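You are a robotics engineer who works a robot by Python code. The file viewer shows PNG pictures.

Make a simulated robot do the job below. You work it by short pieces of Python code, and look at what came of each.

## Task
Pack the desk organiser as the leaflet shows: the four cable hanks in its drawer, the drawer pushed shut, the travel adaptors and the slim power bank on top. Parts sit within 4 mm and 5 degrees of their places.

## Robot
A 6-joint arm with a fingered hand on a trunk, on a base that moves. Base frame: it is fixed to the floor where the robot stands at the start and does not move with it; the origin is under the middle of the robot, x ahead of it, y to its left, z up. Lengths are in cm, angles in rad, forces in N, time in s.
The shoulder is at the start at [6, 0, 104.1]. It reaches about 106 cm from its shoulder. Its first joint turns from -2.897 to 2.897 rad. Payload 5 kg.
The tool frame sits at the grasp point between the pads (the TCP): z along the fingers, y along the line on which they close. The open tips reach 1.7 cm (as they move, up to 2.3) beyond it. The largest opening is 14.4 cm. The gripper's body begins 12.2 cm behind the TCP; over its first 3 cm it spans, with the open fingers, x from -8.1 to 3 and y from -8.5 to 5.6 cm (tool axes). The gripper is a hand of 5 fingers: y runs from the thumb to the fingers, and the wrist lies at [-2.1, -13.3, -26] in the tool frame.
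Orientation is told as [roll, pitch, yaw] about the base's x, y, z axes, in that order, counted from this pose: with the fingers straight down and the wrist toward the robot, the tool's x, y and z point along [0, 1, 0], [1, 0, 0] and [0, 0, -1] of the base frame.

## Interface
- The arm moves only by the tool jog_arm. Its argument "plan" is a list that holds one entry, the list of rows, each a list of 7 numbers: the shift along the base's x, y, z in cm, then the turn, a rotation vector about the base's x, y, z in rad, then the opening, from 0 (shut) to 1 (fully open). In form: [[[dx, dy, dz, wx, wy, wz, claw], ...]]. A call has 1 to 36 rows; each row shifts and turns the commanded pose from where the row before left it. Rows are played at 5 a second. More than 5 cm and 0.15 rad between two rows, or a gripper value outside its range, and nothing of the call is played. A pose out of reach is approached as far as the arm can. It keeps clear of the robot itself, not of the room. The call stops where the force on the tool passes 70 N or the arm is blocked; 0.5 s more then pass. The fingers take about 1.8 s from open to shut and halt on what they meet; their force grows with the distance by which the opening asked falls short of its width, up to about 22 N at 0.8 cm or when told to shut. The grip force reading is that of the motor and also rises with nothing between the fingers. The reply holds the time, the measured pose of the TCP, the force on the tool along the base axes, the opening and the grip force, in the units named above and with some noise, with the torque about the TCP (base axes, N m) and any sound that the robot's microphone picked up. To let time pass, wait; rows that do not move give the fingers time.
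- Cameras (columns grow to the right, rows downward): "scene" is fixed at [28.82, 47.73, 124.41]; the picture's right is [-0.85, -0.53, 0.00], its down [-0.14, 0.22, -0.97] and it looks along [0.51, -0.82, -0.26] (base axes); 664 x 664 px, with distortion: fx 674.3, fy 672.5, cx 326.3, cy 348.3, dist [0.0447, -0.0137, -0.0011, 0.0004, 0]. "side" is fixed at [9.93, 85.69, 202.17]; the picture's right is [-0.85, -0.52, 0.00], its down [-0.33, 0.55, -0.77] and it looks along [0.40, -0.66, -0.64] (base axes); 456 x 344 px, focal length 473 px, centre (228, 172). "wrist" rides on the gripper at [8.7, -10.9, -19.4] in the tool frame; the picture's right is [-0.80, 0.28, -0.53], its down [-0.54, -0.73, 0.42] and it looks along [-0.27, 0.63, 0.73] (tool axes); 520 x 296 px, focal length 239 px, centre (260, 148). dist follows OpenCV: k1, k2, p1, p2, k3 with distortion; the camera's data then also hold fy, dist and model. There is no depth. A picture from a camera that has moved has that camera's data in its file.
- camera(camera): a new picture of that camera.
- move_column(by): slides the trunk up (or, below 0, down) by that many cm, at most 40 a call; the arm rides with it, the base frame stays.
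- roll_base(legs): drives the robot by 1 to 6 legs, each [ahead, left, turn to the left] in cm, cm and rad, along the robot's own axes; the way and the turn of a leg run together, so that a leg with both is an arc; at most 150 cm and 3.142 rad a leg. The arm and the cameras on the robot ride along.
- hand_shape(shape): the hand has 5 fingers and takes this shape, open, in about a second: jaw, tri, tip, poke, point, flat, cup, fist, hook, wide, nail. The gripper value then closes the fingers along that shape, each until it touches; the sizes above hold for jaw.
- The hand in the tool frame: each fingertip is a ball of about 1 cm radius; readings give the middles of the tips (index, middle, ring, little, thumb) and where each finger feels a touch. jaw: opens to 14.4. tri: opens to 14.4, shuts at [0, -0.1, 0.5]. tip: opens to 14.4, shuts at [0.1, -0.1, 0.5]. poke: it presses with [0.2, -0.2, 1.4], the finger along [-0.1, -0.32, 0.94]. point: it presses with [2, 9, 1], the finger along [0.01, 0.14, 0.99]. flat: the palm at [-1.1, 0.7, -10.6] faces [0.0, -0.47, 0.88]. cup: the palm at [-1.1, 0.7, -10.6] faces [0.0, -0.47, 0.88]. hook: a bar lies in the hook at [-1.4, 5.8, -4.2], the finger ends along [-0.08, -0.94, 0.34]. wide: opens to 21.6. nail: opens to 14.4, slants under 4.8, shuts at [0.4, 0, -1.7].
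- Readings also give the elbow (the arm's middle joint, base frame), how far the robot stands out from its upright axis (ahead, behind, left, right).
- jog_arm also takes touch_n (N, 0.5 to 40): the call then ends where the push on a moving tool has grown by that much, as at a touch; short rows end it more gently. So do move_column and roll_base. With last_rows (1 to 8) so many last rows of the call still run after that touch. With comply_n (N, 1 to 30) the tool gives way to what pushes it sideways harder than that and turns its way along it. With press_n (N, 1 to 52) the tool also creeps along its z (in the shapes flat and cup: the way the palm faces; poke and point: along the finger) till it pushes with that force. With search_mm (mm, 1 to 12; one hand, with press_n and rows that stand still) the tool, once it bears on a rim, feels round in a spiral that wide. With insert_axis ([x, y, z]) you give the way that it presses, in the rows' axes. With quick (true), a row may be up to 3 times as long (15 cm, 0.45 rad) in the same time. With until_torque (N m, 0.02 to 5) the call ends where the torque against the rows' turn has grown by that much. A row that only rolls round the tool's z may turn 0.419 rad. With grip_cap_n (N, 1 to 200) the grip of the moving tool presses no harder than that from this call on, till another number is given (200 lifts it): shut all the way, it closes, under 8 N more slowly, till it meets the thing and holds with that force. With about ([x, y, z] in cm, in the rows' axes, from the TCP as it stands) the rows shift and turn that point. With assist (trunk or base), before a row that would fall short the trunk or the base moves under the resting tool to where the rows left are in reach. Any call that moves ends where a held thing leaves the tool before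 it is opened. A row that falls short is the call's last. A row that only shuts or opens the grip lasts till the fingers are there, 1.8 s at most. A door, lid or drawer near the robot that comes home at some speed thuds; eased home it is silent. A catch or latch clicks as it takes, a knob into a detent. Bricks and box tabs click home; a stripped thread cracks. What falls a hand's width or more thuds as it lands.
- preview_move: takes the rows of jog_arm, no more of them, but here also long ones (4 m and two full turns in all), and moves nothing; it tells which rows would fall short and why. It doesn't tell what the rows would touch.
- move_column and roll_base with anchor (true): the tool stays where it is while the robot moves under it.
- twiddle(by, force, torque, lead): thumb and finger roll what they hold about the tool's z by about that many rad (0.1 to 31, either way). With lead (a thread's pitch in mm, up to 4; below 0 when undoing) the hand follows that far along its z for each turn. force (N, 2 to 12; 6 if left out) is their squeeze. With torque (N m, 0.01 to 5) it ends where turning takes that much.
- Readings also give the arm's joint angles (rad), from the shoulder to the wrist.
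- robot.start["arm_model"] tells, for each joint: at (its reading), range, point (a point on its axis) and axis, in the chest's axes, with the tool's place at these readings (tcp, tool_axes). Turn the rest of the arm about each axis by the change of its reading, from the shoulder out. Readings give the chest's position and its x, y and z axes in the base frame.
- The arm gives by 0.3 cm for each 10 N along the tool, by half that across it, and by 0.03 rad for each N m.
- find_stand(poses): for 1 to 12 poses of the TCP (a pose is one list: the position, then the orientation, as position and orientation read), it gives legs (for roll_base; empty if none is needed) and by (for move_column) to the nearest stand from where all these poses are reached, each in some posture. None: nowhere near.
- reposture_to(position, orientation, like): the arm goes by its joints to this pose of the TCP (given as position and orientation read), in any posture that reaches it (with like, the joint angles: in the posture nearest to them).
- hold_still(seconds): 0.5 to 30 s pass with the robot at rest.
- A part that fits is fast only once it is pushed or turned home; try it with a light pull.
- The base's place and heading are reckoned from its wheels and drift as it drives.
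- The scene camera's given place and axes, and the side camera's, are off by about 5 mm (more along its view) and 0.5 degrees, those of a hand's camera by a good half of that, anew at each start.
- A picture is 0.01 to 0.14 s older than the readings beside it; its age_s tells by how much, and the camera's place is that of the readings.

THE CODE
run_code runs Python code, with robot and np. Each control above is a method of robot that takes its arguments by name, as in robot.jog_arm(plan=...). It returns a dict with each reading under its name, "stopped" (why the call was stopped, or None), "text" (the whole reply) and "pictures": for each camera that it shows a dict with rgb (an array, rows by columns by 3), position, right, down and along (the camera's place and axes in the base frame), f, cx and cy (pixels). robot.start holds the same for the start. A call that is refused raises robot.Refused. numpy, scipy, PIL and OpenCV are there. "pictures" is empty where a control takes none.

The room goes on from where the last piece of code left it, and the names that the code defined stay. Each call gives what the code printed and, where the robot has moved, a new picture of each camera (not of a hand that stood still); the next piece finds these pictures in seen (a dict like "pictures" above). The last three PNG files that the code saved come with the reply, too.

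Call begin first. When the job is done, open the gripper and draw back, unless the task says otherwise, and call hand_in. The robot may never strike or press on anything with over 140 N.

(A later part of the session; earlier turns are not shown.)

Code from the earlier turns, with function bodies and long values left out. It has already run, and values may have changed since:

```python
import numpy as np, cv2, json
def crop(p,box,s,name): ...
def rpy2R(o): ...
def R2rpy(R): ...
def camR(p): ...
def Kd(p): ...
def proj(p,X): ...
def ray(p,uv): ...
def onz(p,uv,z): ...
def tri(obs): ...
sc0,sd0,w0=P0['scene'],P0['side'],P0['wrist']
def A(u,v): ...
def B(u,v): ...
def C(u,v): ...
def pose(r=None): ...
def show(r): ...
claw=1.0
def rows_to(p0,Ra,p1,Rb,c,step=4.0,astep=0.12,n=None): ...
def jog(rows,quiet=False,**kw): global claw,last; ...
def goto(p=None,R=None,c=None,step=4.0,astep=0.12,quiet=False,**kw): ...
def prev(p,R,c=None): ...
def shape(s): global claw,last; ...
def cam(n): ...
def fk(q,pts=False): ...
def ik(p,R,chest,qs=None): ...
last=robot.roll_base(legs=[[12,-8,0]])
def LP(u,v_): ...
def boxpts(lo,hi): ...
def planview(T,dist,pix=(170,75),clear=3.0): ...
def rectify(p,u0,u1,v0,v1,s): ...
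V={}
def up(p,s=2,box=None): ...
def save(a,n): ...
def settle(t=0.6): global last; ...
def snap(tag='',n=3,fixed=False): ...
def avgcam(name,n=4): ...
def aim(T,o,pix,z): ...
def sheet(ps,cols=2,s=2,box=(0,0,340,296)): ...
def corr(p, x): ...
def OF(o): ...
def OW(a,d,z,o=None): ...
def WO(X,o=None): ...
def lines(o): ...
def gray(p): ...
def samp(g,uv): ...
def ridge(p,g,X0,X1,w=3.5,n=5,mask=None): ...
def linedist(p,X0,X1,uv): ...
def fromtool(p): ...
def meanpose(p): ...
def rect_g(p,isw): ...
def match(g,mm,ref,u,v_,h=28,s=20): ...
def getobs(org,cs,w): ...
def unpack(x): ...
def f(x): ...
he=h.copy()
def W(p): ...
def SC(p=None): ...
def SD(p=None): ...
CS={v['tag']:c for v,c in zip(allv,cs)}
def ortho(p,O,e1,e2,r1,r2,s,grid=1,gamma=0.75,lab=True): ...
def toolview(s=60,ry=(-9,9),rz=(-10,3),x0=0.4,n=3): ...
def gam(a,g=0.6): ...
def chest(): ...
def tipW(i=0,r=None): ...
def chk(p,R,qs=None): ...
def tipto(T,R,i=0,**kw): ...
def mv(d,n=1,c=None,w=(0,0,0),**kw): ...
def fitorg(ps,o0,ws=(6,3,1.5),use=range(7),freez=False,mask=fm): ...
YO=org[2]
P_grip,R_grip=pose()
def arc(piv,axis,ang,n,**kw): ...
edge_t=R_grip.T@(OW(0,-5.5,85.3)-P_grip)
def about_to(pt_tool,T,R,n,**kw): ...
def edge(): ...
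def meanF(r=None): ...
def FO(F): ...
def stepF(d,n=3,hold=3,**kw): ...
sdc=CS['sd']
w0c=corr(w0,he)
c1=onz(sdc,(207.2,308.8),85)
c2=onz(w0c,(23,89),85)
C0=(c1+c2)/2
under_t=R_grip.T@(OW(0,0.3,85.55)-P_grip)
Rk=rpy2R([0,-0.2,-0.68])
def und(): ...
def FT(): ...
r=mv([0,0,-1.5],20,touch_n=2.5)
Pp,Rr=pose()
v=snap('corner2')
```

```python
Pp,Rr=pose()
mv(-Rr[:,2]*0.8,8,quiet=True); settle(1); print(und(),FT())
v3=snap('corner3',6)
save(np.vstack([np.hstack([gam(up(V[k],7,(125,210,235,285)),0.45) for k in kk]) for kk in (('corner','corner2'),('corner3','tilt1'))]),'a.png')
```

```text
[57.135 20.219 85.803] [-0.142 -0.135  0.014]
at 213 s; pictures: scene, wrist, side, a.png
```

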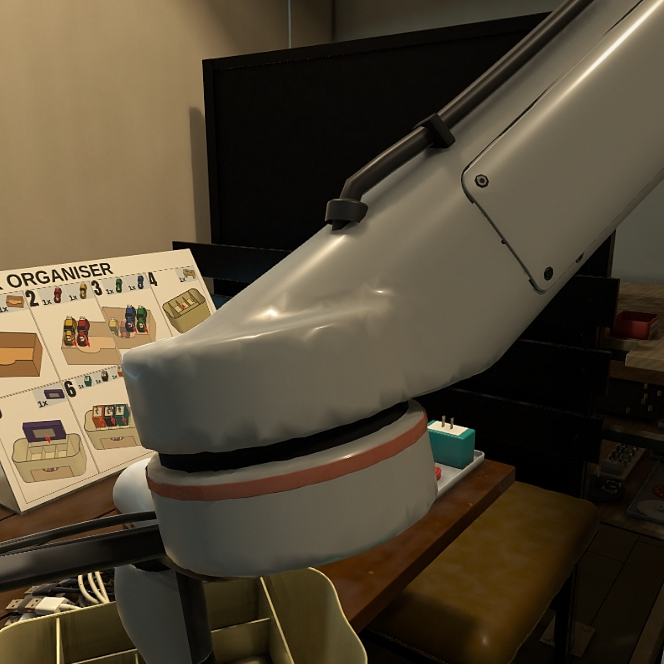

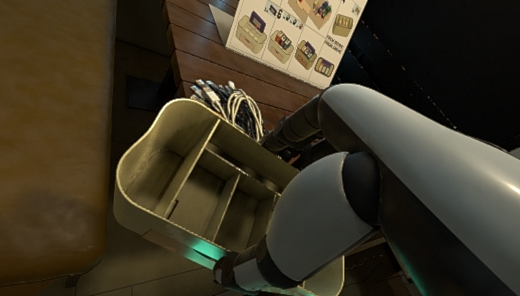

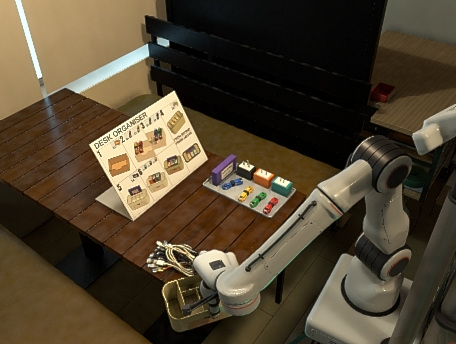

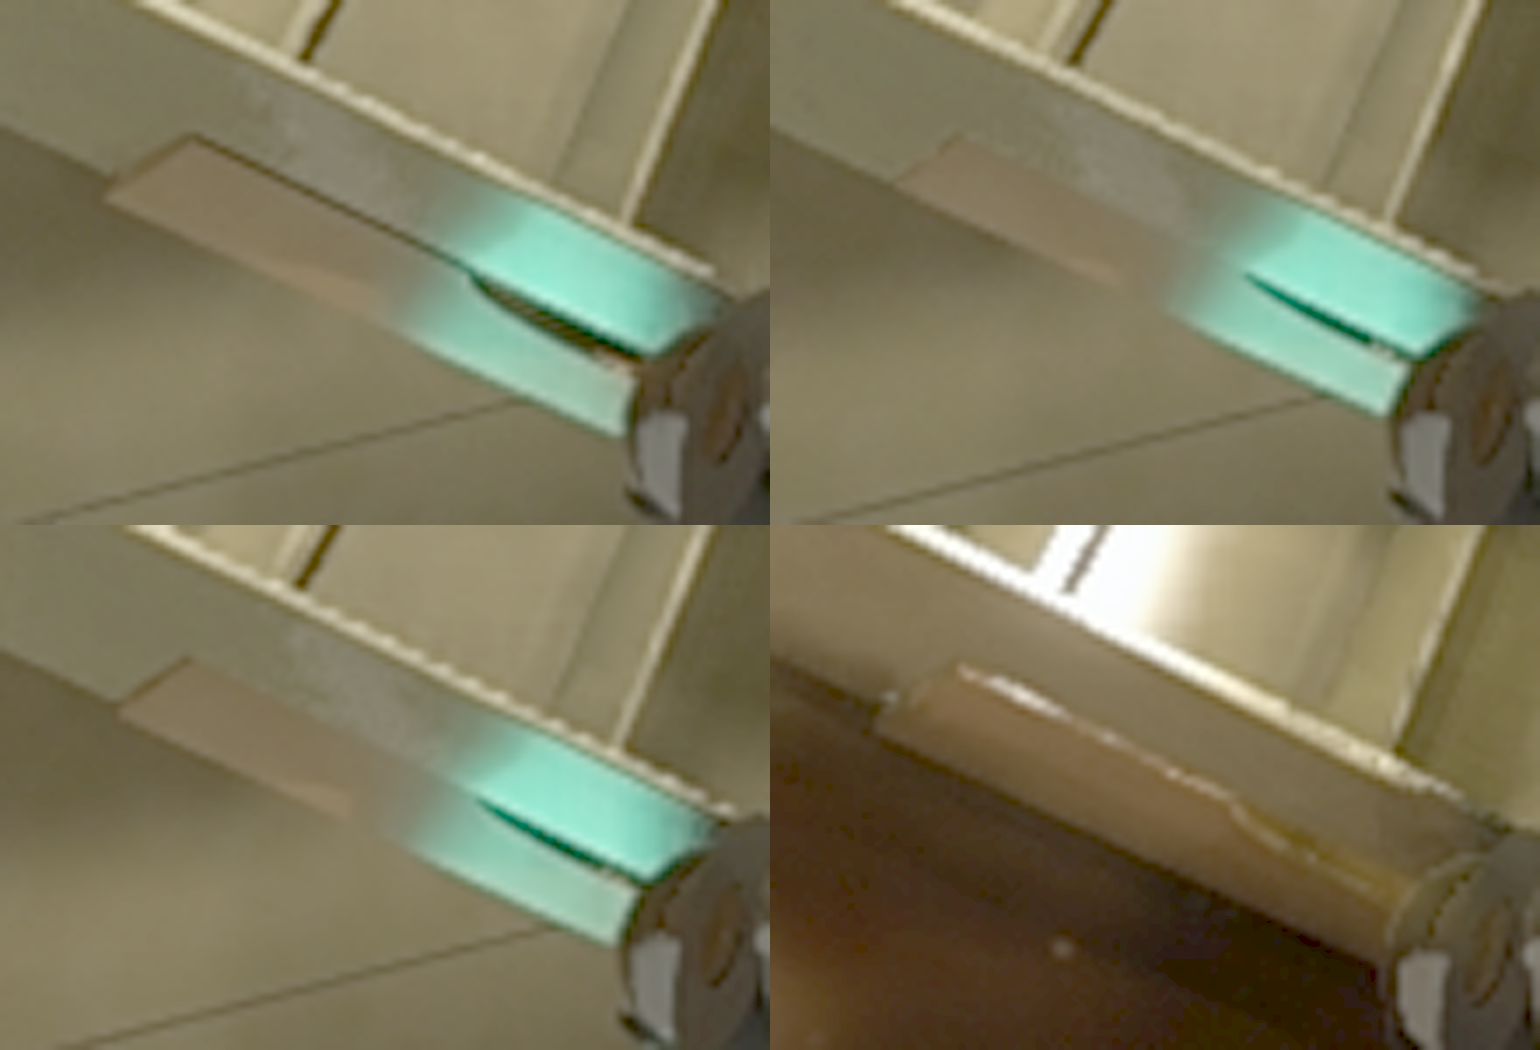

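```python
mv([0,0,8],6,quiet=True)
qs=None
for p,o_ in [([55,14,115],[0,0,-0.8]),([52,12,124],[0,0,-0.8]),([52,12,124],[0,0.4,-0.9]),([52,12,124],[0,0.85,-0.9])]:
    qs=chk(p,o_,qs); J=fk(qs,True)[2]+chest(); print('   ',np.linalg.norm(J-sc0['position'],axis=1).round(0))
goto([55,14,115],[0,0,-0.8],step=2,astep=0.05,quiet=True)
goto([52,12,124],[0,0,-0.8],step=2,quiet=True); settle(); show(last)
sA=avgcam('scene',8); sA['pose']=pose()
```

```text
[ 55  14 115] [ 0.   0.  -0.8] [-0.85 -0.15  1.78 -1.26  1.91  1.06] err 0.00
    [68. 60. 60. 50. 34. 36.]
[ 52  12 124] [ 0.   0.  -0.8] [-0.88 -0.21  1.62 -1.43  2.2   0.78] err 0.00
    [68. 60. 62. 53. 40. 40.]
[ 52  12 124] [ 0.   0.4 -0.9] [-0.58 -0.16  1.49 -1.04  2.23  0.63] err 0.00
    [68. 60. 60. 55. 50. 48.]
[ 52  12 124] [-0.    0.85 -0.9 ] [-0.26 -0.09  1.47 -0.66  2.32  0.34] err 0.00
    [68. 60. 58. 57. 60. 56.]
t 218.7 pos [52.1, 11.91, 123.88] ori [0.0, -0.004, -0.802] F [-0.3, -0.1, -0.4] T [0.03, 0.0, -0.02] w 11.65 gf 15.7 stop None
   | mean force: [0.07, -0.05, -1.54]
   | touch: [[0.86, 5.52, -1.32], [-1.48, 5.4, 0.51], -, -, [0.03, -5.5, 0.32]]
at 219 s; pictures: scene, wrist, side
```

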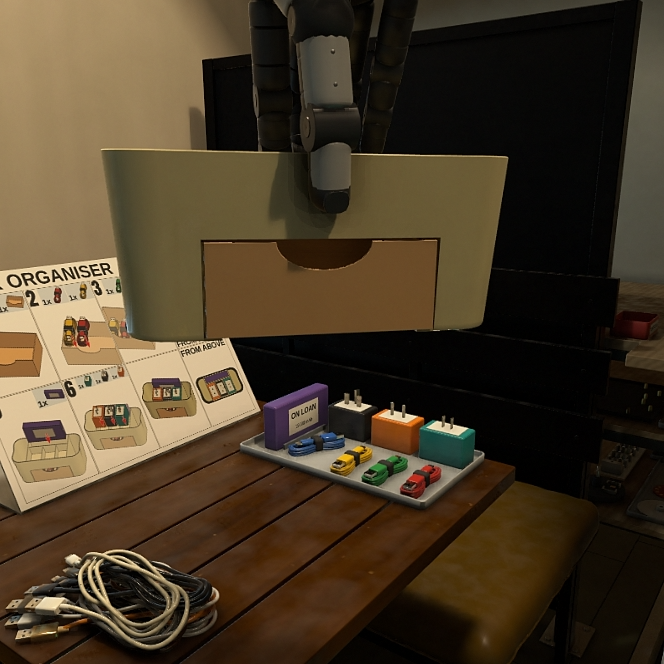

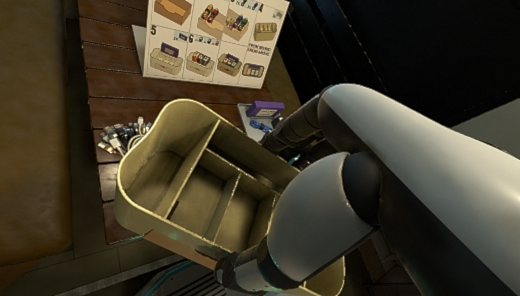

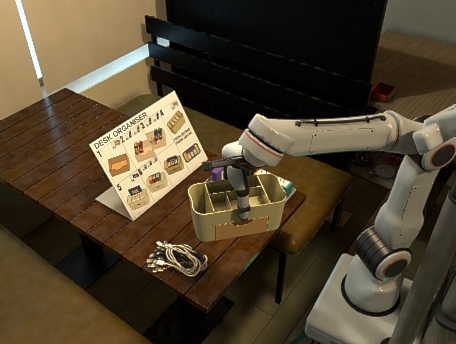

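```python
save(gam(up(sA,5,(185,215,465,350)),0.5),'a.png')
goto([52,12,124],[0,0.35,-0.9],astep=0.05,quiet=True); settle(); sB=avgcam('scene',8); sB['pose']=pose()
goto([52,12,124],[0,0.85,-0.9],astep=0.05,quiet=True); settle(); show(last); sC=avgcam('scene',8); sC['pose']=pose()
save(gam(up(sB,4,(150,170,500,370)),0.5),'b.png')
save(gam(up(sC,3,(100,80,580,380)),0.45),'c.png')
```

```text
t 224.3 pos [51.82, 12.18, 123.86] ori [0.005, 0.847, -0.899] F [0.4, 0.2, -1.0] T [-0.07, -0.02, 0.03] w 11.59 gf 16.2 stop None
   | mean force: [-0.21, 0.16, -1.7]
   | touch: [[0.91, 5.47, -1.32], [-1.5, 5.52, 0.51], -, -, [0.04, -5.46, 0.41]]
at 224 s; pictures: scene, wrist, side, a.png, b.png, c.png
```

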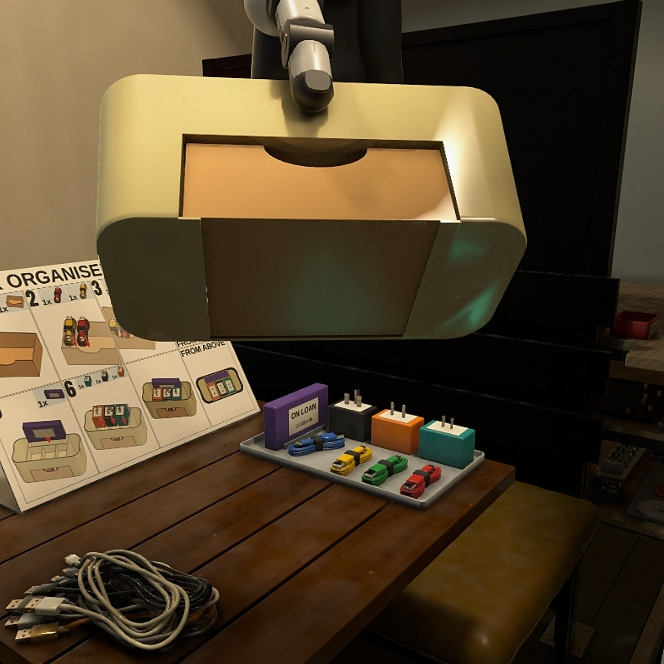

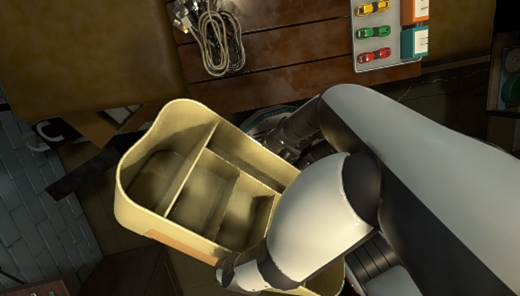

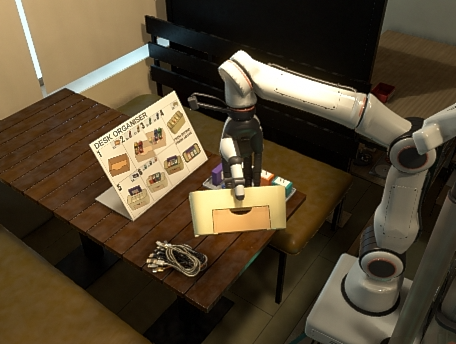

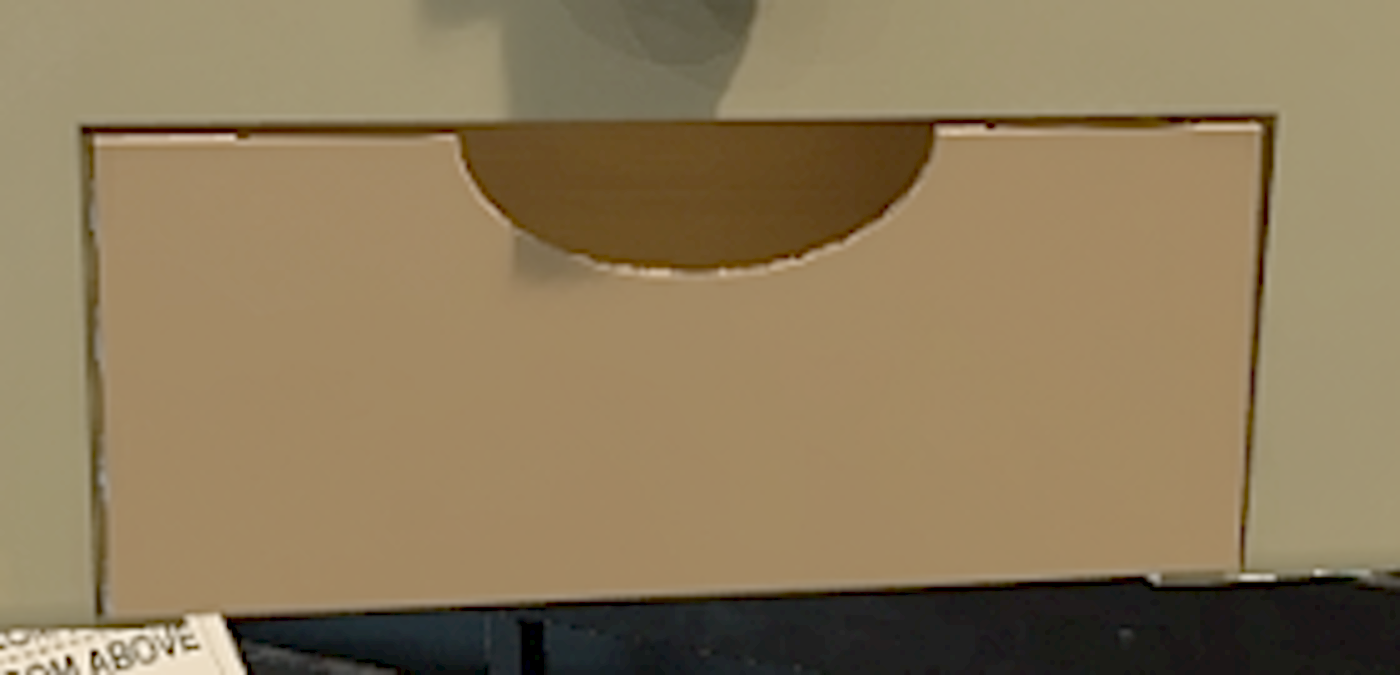

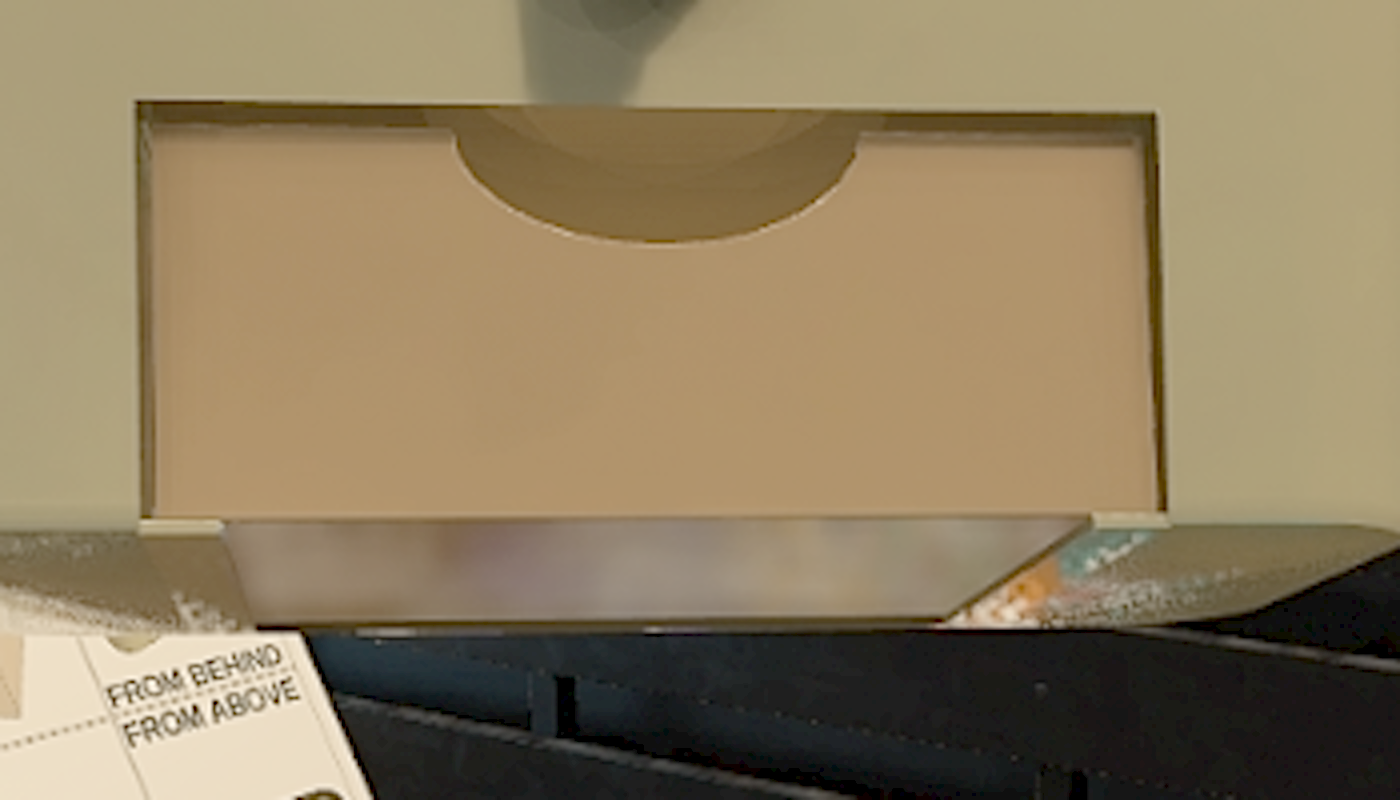

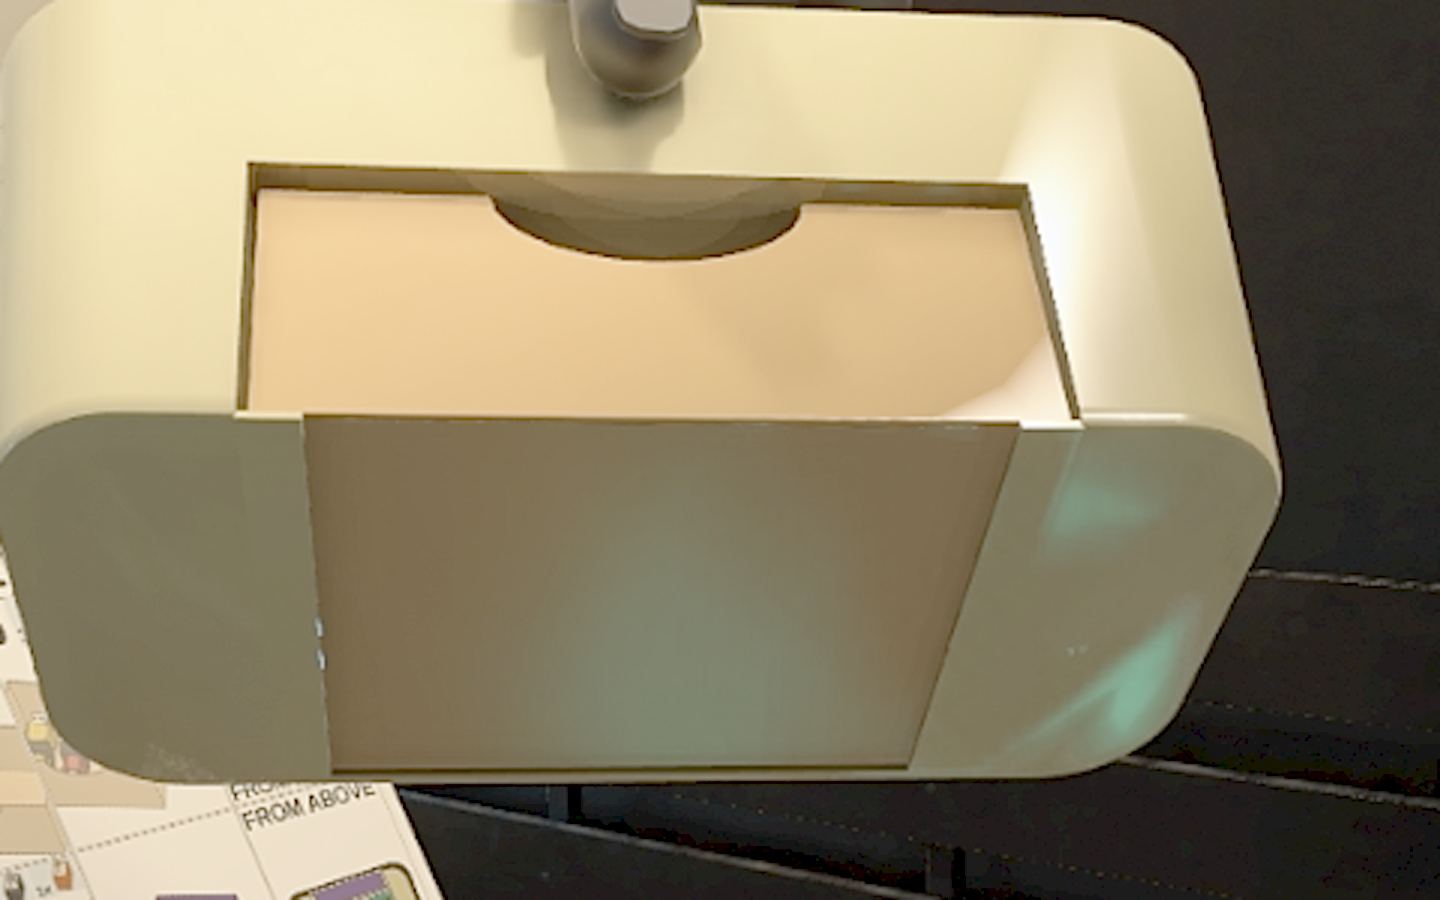

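```python
goto([53,13,120],[0,0,-0.8],astep=0.06,quiet=True)
about_to(under_t,C0+[0,0,7],Rk,20,quiet=True)
about_to(under_t,C0+[0,0,1.2],Rk,8,touch_n=3,quiet=True); settle(); print(und(),FT())
for i in range(2):
    about_to(under_t,C0+[0,0,0.5],Rk,4,quiet=True); settle(1.5); print(und(),FT())
F0=meanF(settle(3)); print(F0)
def FT():
    F=meanF(); Pp,Rr=pose(); return Rr.T@(F-F0)
def dv(tag='x'): return gam(up(snap(tag,2),4,(115,205,235,296)),0.45)
ims=[dv()]
Pp,Rr=pose(); yk=Rr[:,1].copy(); zk=Rr[:,2].copy()
for i in range(14):
    mv(zk*0.06,1,quiet=True); settle(1.2); F=FT(); print(i,((und()-C0)@Rr).round(2),F)
    ims.append(dv())
    if F[2]<-0.7: break
while len(ims)%3: ims.append(ims[-1]*0)
save(np.vstack([np.hstack(ims[i:i+3]) for i in range(0,len(ims),3)]),'a.png')
```

```text
[56.457 20.808 86.497] [ 0.01  -0.364  0.323]
[56.512 20.758 85.353] [0.114 0.243 0.151]
[56.59  20.6   85.477] [0.003 0.029 0.037]
[-0.07  0.1  -1.98]
0 [-0.05  0.28 -0.43] [-0.094  0.163 -0.415]
1 [-0.07  0.17 -0.3 ] [ 0.106  0.232 -0.085]
2 [-0.07  0.17 -0.3 ] [-0.161  0.165 -0.282]
3 [ 0.09  0.13 -0.22] [ 0.005  0.018 -0.752]
at 252 s; pictures: scene, wrist, side, a.png
```

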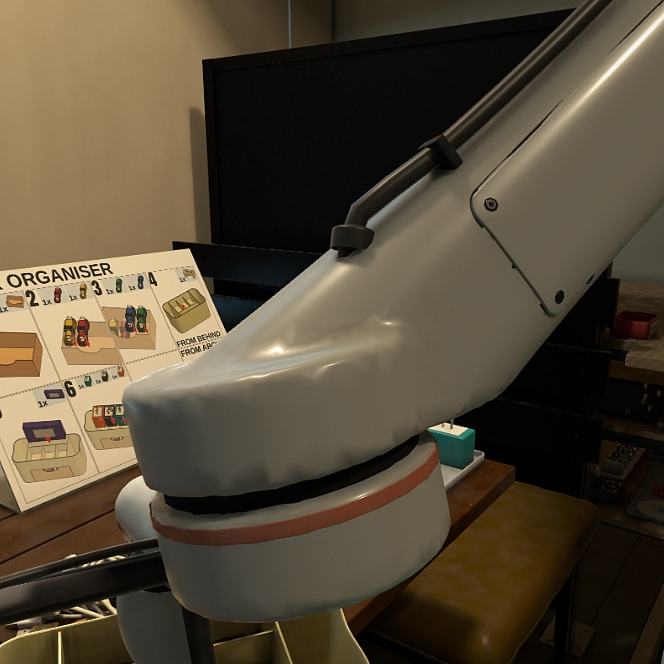

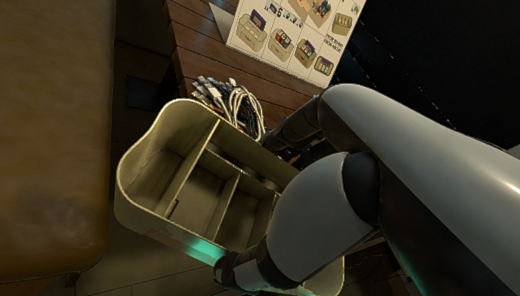

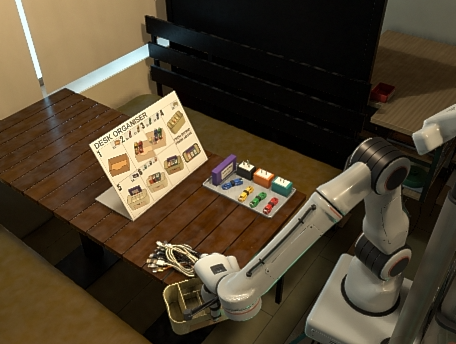

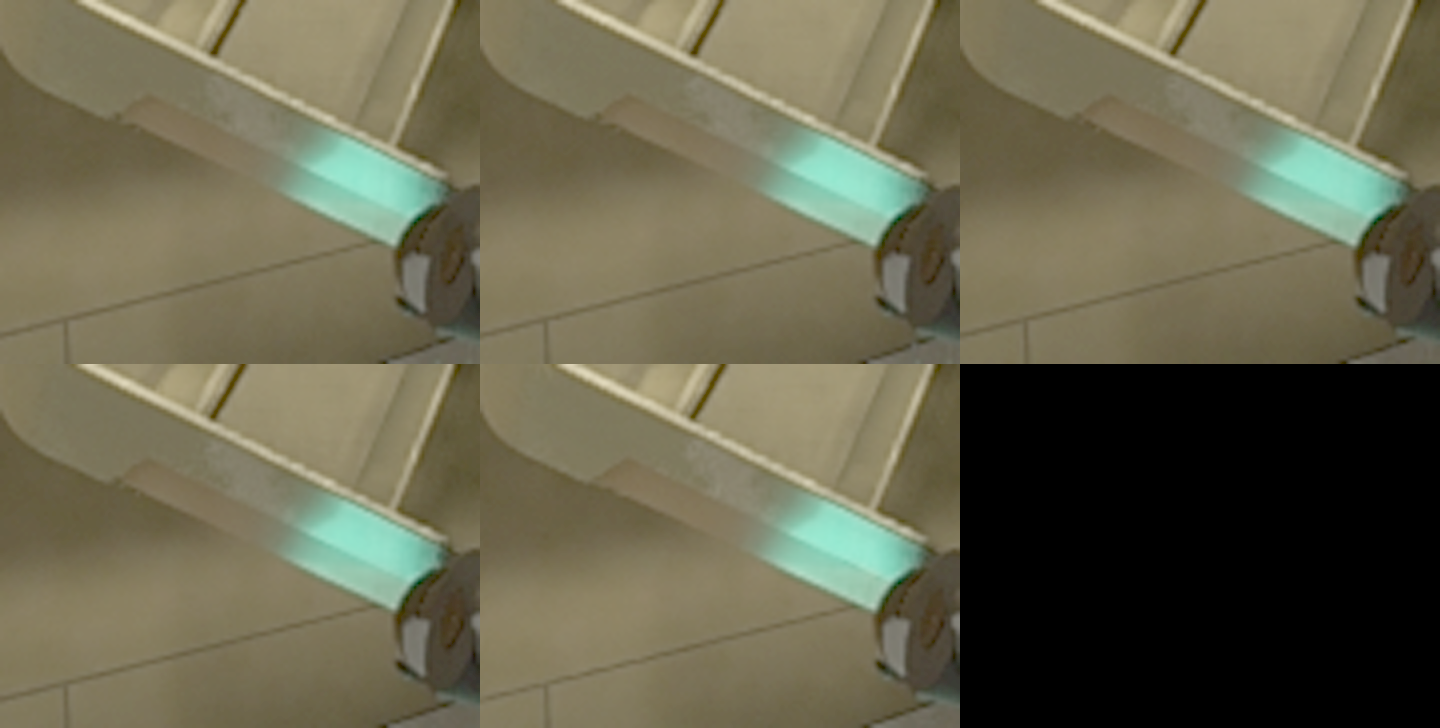

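```python
ims=[]
for i in range(6):
    mv(yk*0.25,3,quiet=True); settle(2); F=FT(); print(i,((und()-C0)@Rr).round(2),F)
    ims.append(dv())
    if F[2]>-0.35: mv(zk*0.08,1,quiet=True)
save(np.vstack([np.hstack(ims[i:i+3]) for i in range(0,len(ims),3)]),'a.png')
```

```text
0 [ 0.04  0.51 -0.22] [-0.1    0.293 -0.45 ]
1 [-0.06  0.74 -0.26] [-0.224  0.016 -0.65 ]
2 [-0.07  0.88 -0.17] [-0.038  0.285  0.11 ]
3 [-0.06  1.13 -0.07] [ 0.037 -0.163 -0.707]
4 [-0.13  1.36 -0.11] [-0.207 -0.014 -0.636]
5 [-0.06  1.68 -0.21] [-0.115  0.118 -0.557]
at 273 s; pictures: scene, wrist, side, a.png
```

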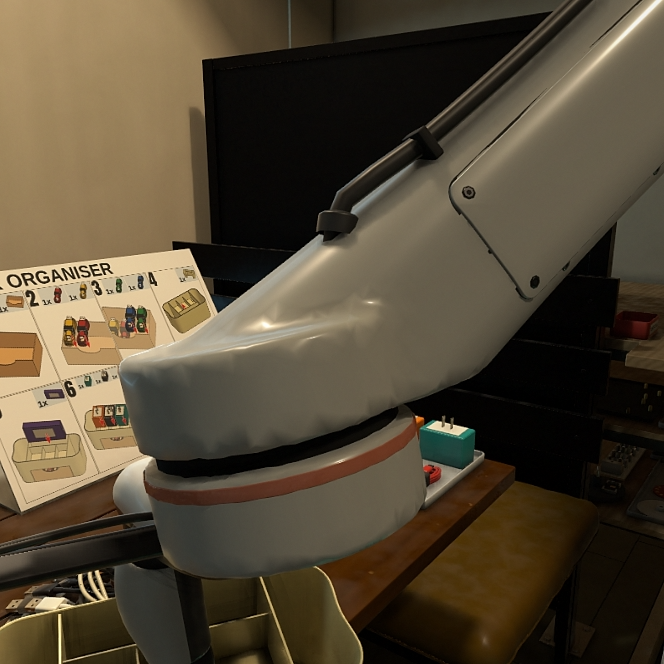

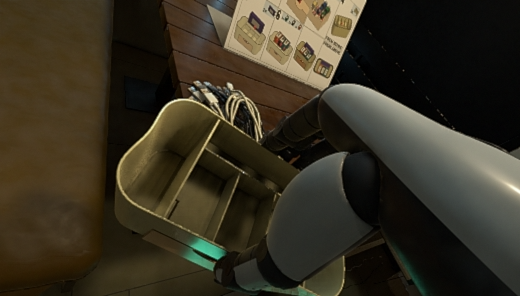

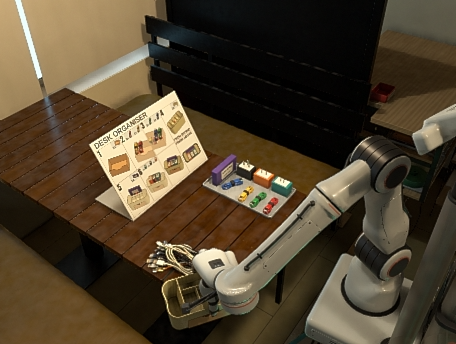

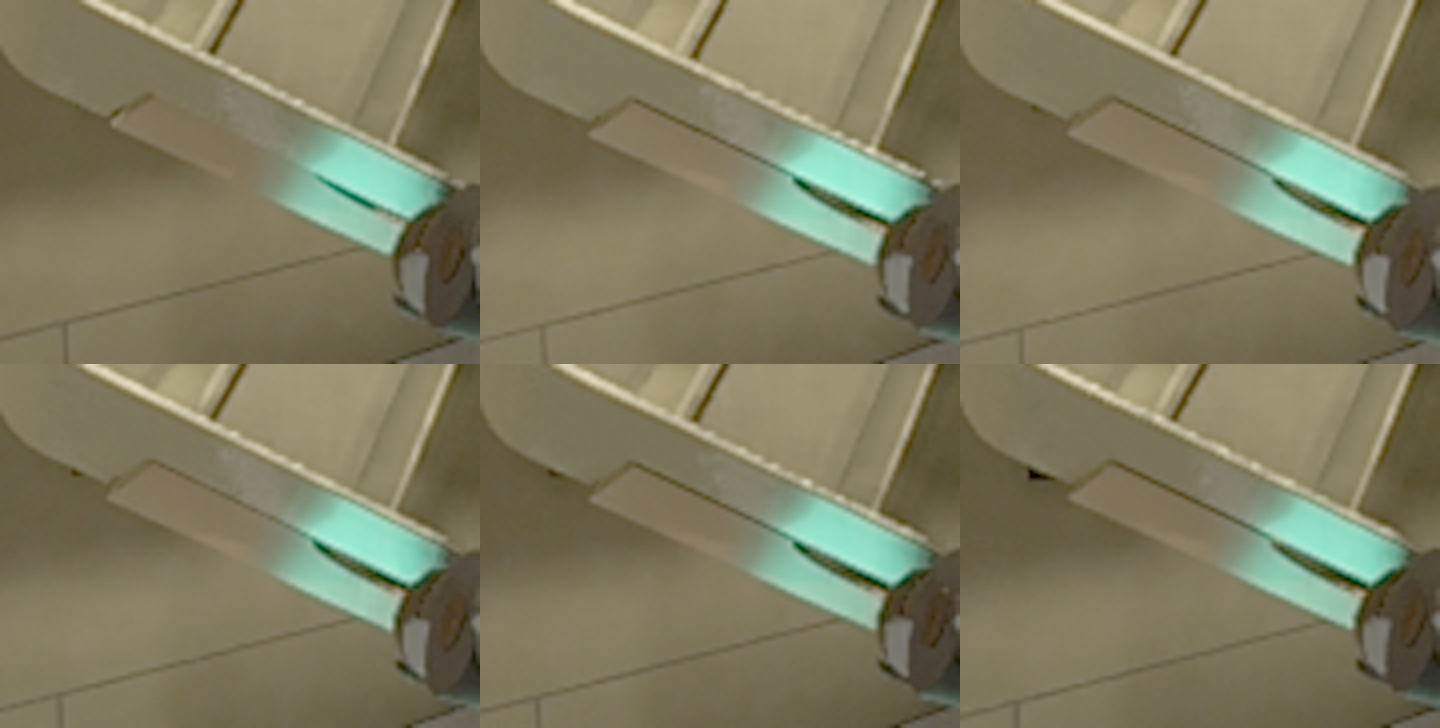

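```python
def rel(): return (und()-C0)@Rr
mv(-zk*0.6,3,quiet=True)
mv(-yk*3.6,8,quiet=True); settle(); print(rel())
mv(zk*(-0.15-rel()[2]),6,quiet=True,touch_n=3); settle(1.5); print(rel(),FT())
ims=[dv()]
for i in range(11):
    mv(yk*0.25,3,quiet=True); settle(1.5); F=FT(); print(i,rel().round(2),F)
    ims.append(dv())
    if F[2]>-0.9: mv(zk*0.07,1,quiet=True)
    elif F[2]<-2: mv(-zk*0.05,1,quiet=True)
save(np.vstack([np.hstack(ims[i:i+3]) for i in range(0,len(ims),3)]),'a.png')
```

```text
[-0.001 -1.979 -0.876]
[ 0.054 -1.966 -0.067] [-0.008 -0.036 -0.814]
0 [-0.03 -1.74 -0.06] [ 0.017  0.124 -0.414]
1 [ 0.06 -1.52  0.04] [-0.032 -0.132 -0.885]
2 [-0.02 -1.3   0.03] [-0.031 -0.188 -1.703]
3 [-0.03 -0.93  0.09] [-0.242 -0.269 -1.74 ]
4 [ 0.03 -0.7   0.  ] [-0.109 -0.201 -1.471]
5 [-0.03 -0.5  -0.03] [ 0.22  -0.258 -1.492]
6 [-0.   -0.28 -0.1 ] [-0.123 -0.147 -0.898]
7 [-0.02  0.   -0.01] [-0.319 -0.285 -1.752]
8 [0.11 0.2  0.07] [-0.112 -0.179 -1.629]
9 [-0.03  0.39 -0.02] [-0.089 -0.598 -2.052]
10 [ 0.01  0.71 -0.07] [-0.137 -0.398 -1.745]
at 314 s; pictures: scene, wrist, side, a.png
```

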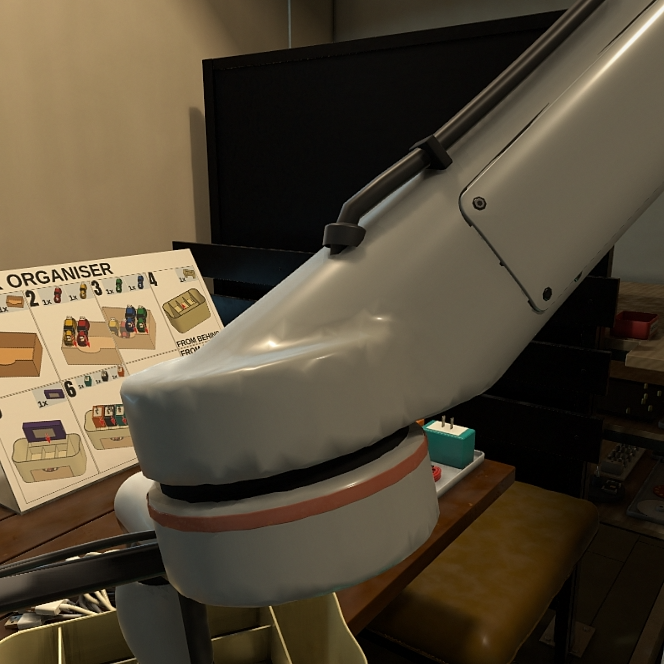

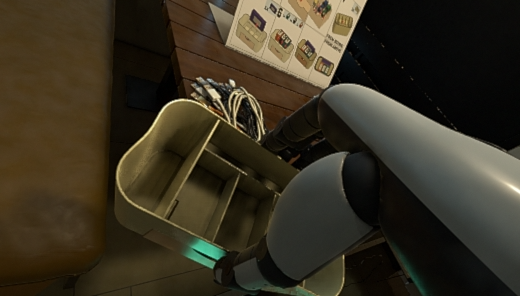

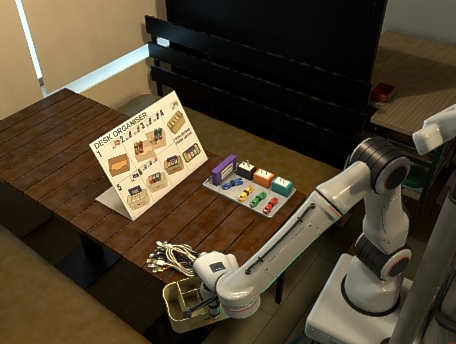

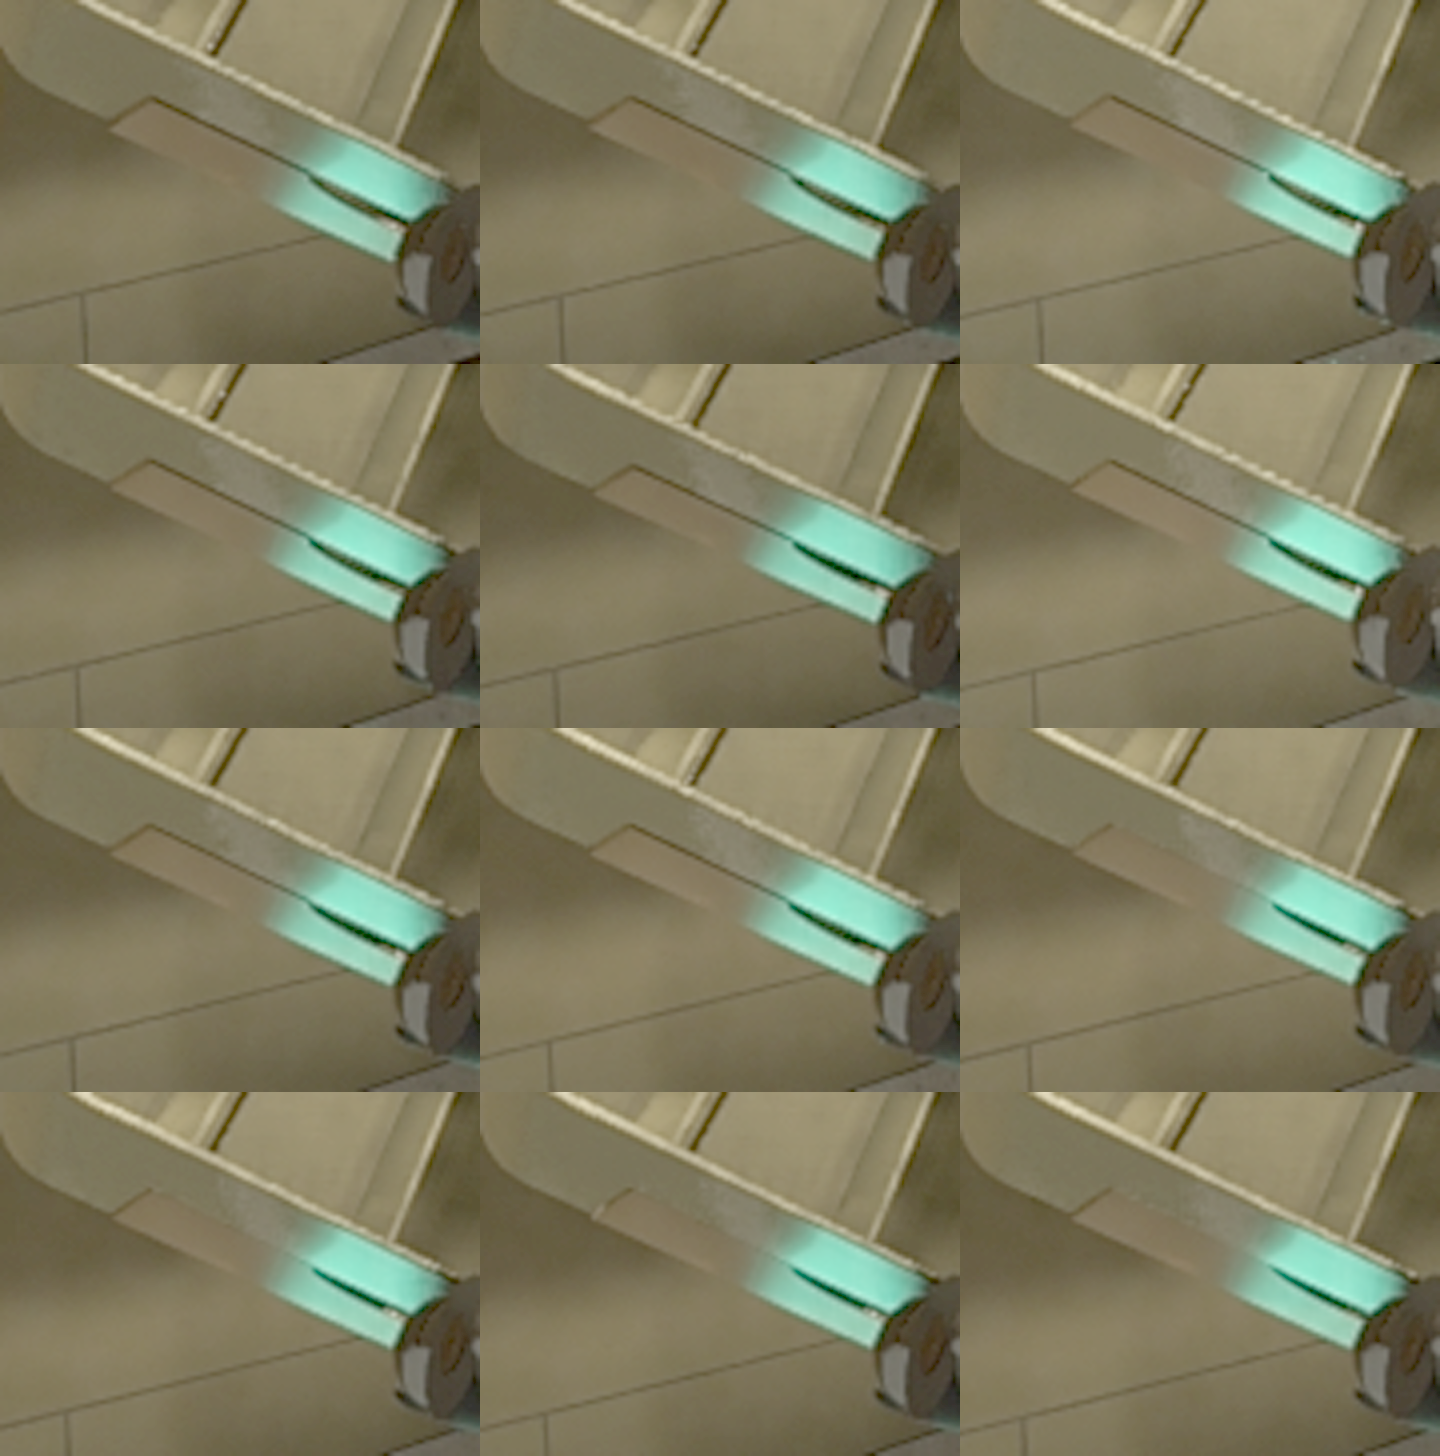

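```python
mv(-zk*1.0,3,quiet=True); mv([0,0,7],5,quiet=True)
about_to(under_t,[63,2,93],rpy2R([0,-0.2,-0.5]),12,quiet=True)
edge_t=R_grip.T@(OW(0,-5.4,85.65)-P_grip)
about_to(edge_t,OW(0,-4,89),rpy2R([0,-0.2,YO-0.13]),12,quiet=True)
about_to(edge_t,OW(0,-4,86),rpy2R([0,-0.2,YO-0.13]),5,quiet=True)
about_to(edge_t,OW(0,-4,85.9),rpy2R([0,-0.93,YO-0.13]),18,quiet=True,touch_n=5); settle(); show(last); print(last['joint angles'],edge())
r=mv([0,0,-1.5],20,touch_n=2); settle(1); print(edge(),meanF())
save(dv(),'a.png')
```

```text
t 329.2 pos [72.75, -5.12, 95.1] ori [0.006, -0.931, -0.435] F [-0.2, 0.1, -1.8] T [0.02, 0.05, 0.0] w 11.71 gf 15.6 stop None
   | mean force: [0.04, 0.07, -2.08]
   | touch: [[0.95, 5.33, -1.31], [-1.53, 5.48, 0.46], -, -, [0.03, -5.65, 0.34]]
[-0.438, 0.258, 0.0, 2.536, -2.726, 1.62, 2.391] [-0.223 -4.086 85.71 ]
t 332.9 pos [72.76, -5.11, 94.24] ori [0.009, -0.933, -0.438] F [-0.3, -0.9, 0.3] T [0.04, -0.01, -0.01] w 11.66 gf 15.9 stop stopped in row 16: the force on the tool changed by as much as was asked; the commanded pose now lies on the row's line, as far along as the tool got
   | touch: [[0.9, 5.56, -1.32], [-1.47, 5.34, 0.48], -, -, [0.14, -5.57, 0.32]]
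   | joints allow a turn about the tool's z of: [1.396, 0.0]
   | stopped in row 16: the force on the tool changed by as much as was asked; the commanded pose now lies on the row's line, as far along as the tool got
[-0.247 -4.059 84.867] [-0.03  0.02 -0.2 ]
at 334 s; pictures: scene, wrist, side, a.png
```

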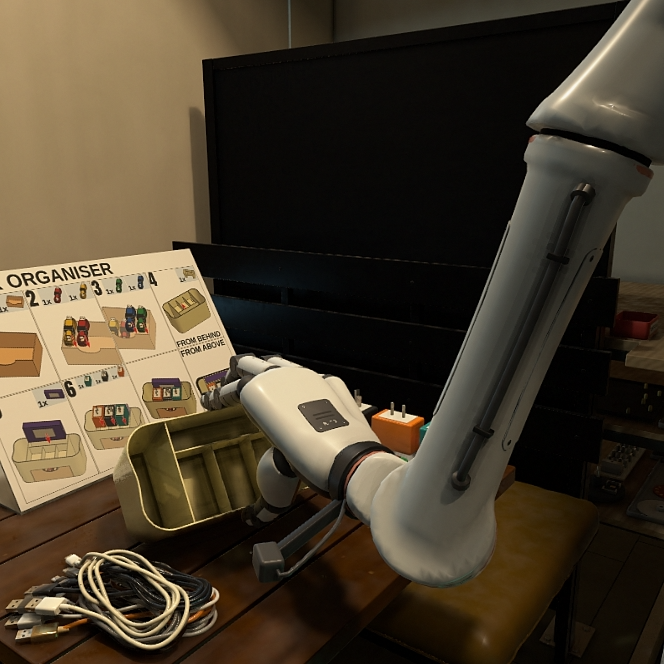

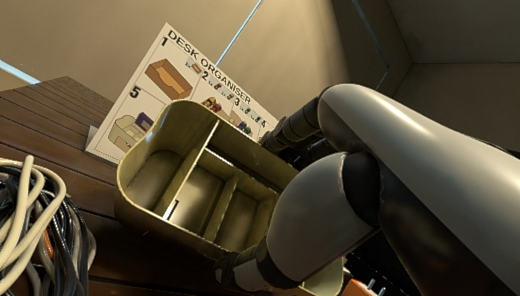

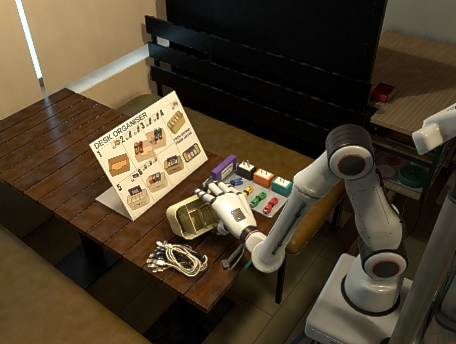

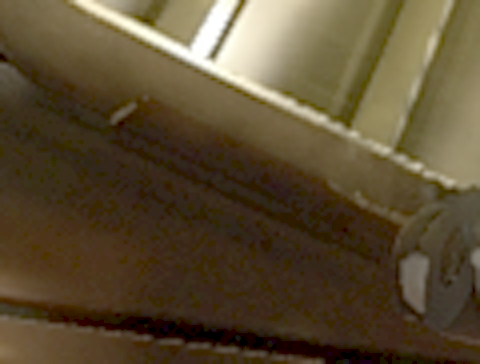

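```python
Pp,Rr=pose(); y=Rr[:,1]
print(robot.preview_move(plan=[[[*map(float,y*7),0,0,0,claw]]])['text'])
Z=[0,0,0,0,0,0,claw]
r=jog([[*map(float,y*7),0,0,0,claw],[*map(float,-y*3),0,0,0,claw],Z,Z,Z],quick=True); settle(1); print(edge(),meanF(),last['text'][-200:])
save(dv(),'a.png')
```

```text
every row is in reach
fingertips at the last pose, as now bent (base frame): [[81.1, -8.2, 105.1], [79.6, -10.1, 104.6], [78.4, -12.1, 105.2], [76.1, -13.5, 106.5], [73.4, -5.5, 94.4]]
t 335.4 pos [74.91, -6.26, 97.5] ori [0.003, -0.931, -0.434] F [0.5, -0.2, -2.0] T [0.01, 0.07, 0.0] w 11.78 gf 15.5 stop None
   | mean force: [-0.86, 0.16, -1.96]
   | touch: [[0.86, 5.5, -1.26], [-1.52, 5.41, 0.57], -, -, [0.09, -5.56, 0.33]]
   | joints allow a turn about the tool's z of: [1.571, -0.175]
[ 0.251 -1.689 88.12 ] [-0.18  0.1  -1.71] bot x, y, heading: [11.63, -8.05, 0.003]
stands out: [69.3, 31.9, 31.9, 31.9]
chest position: [12.1, -7.93, 104.05]
chest axes: [[1.0, 0.0009, -0.0008], [-0.0009, 1.0, -0.0007], [0.0008, 0.0007, 1.0]]
at 337 s; pictures: scene, wrist, side, a.png
```

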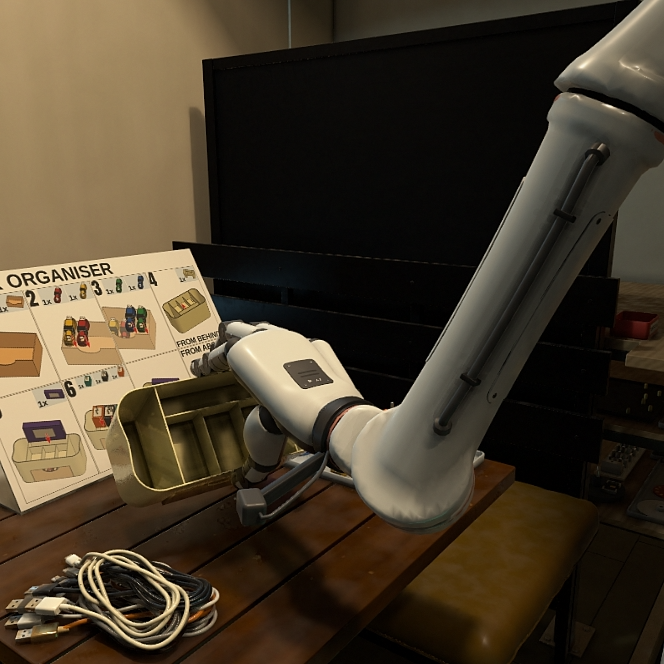

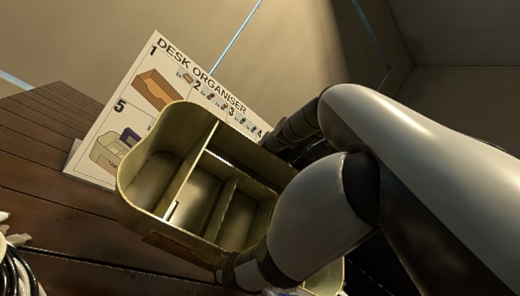

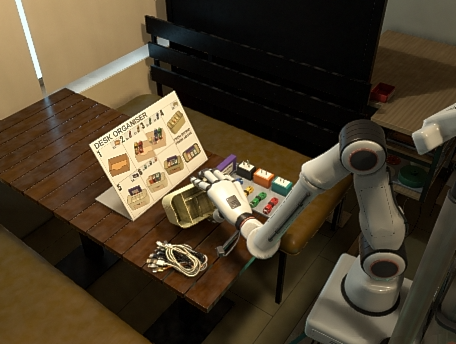

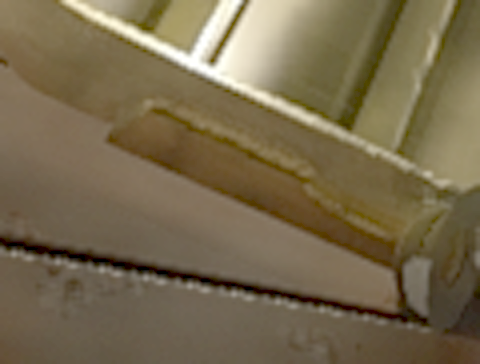

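```python
snap('q1',6)
save(np.hstack([gam(up(V[k],7,(125,210,235,285)),0.45) for k in ('tilt1','q1')]),'a.png')
save(gam(up(avgcam('scene',8),7,(110,440,290,530)),0.45),'b.png')
```

```text
at 337 s; pictures: scene, wrist, side, a.png, b.png
```

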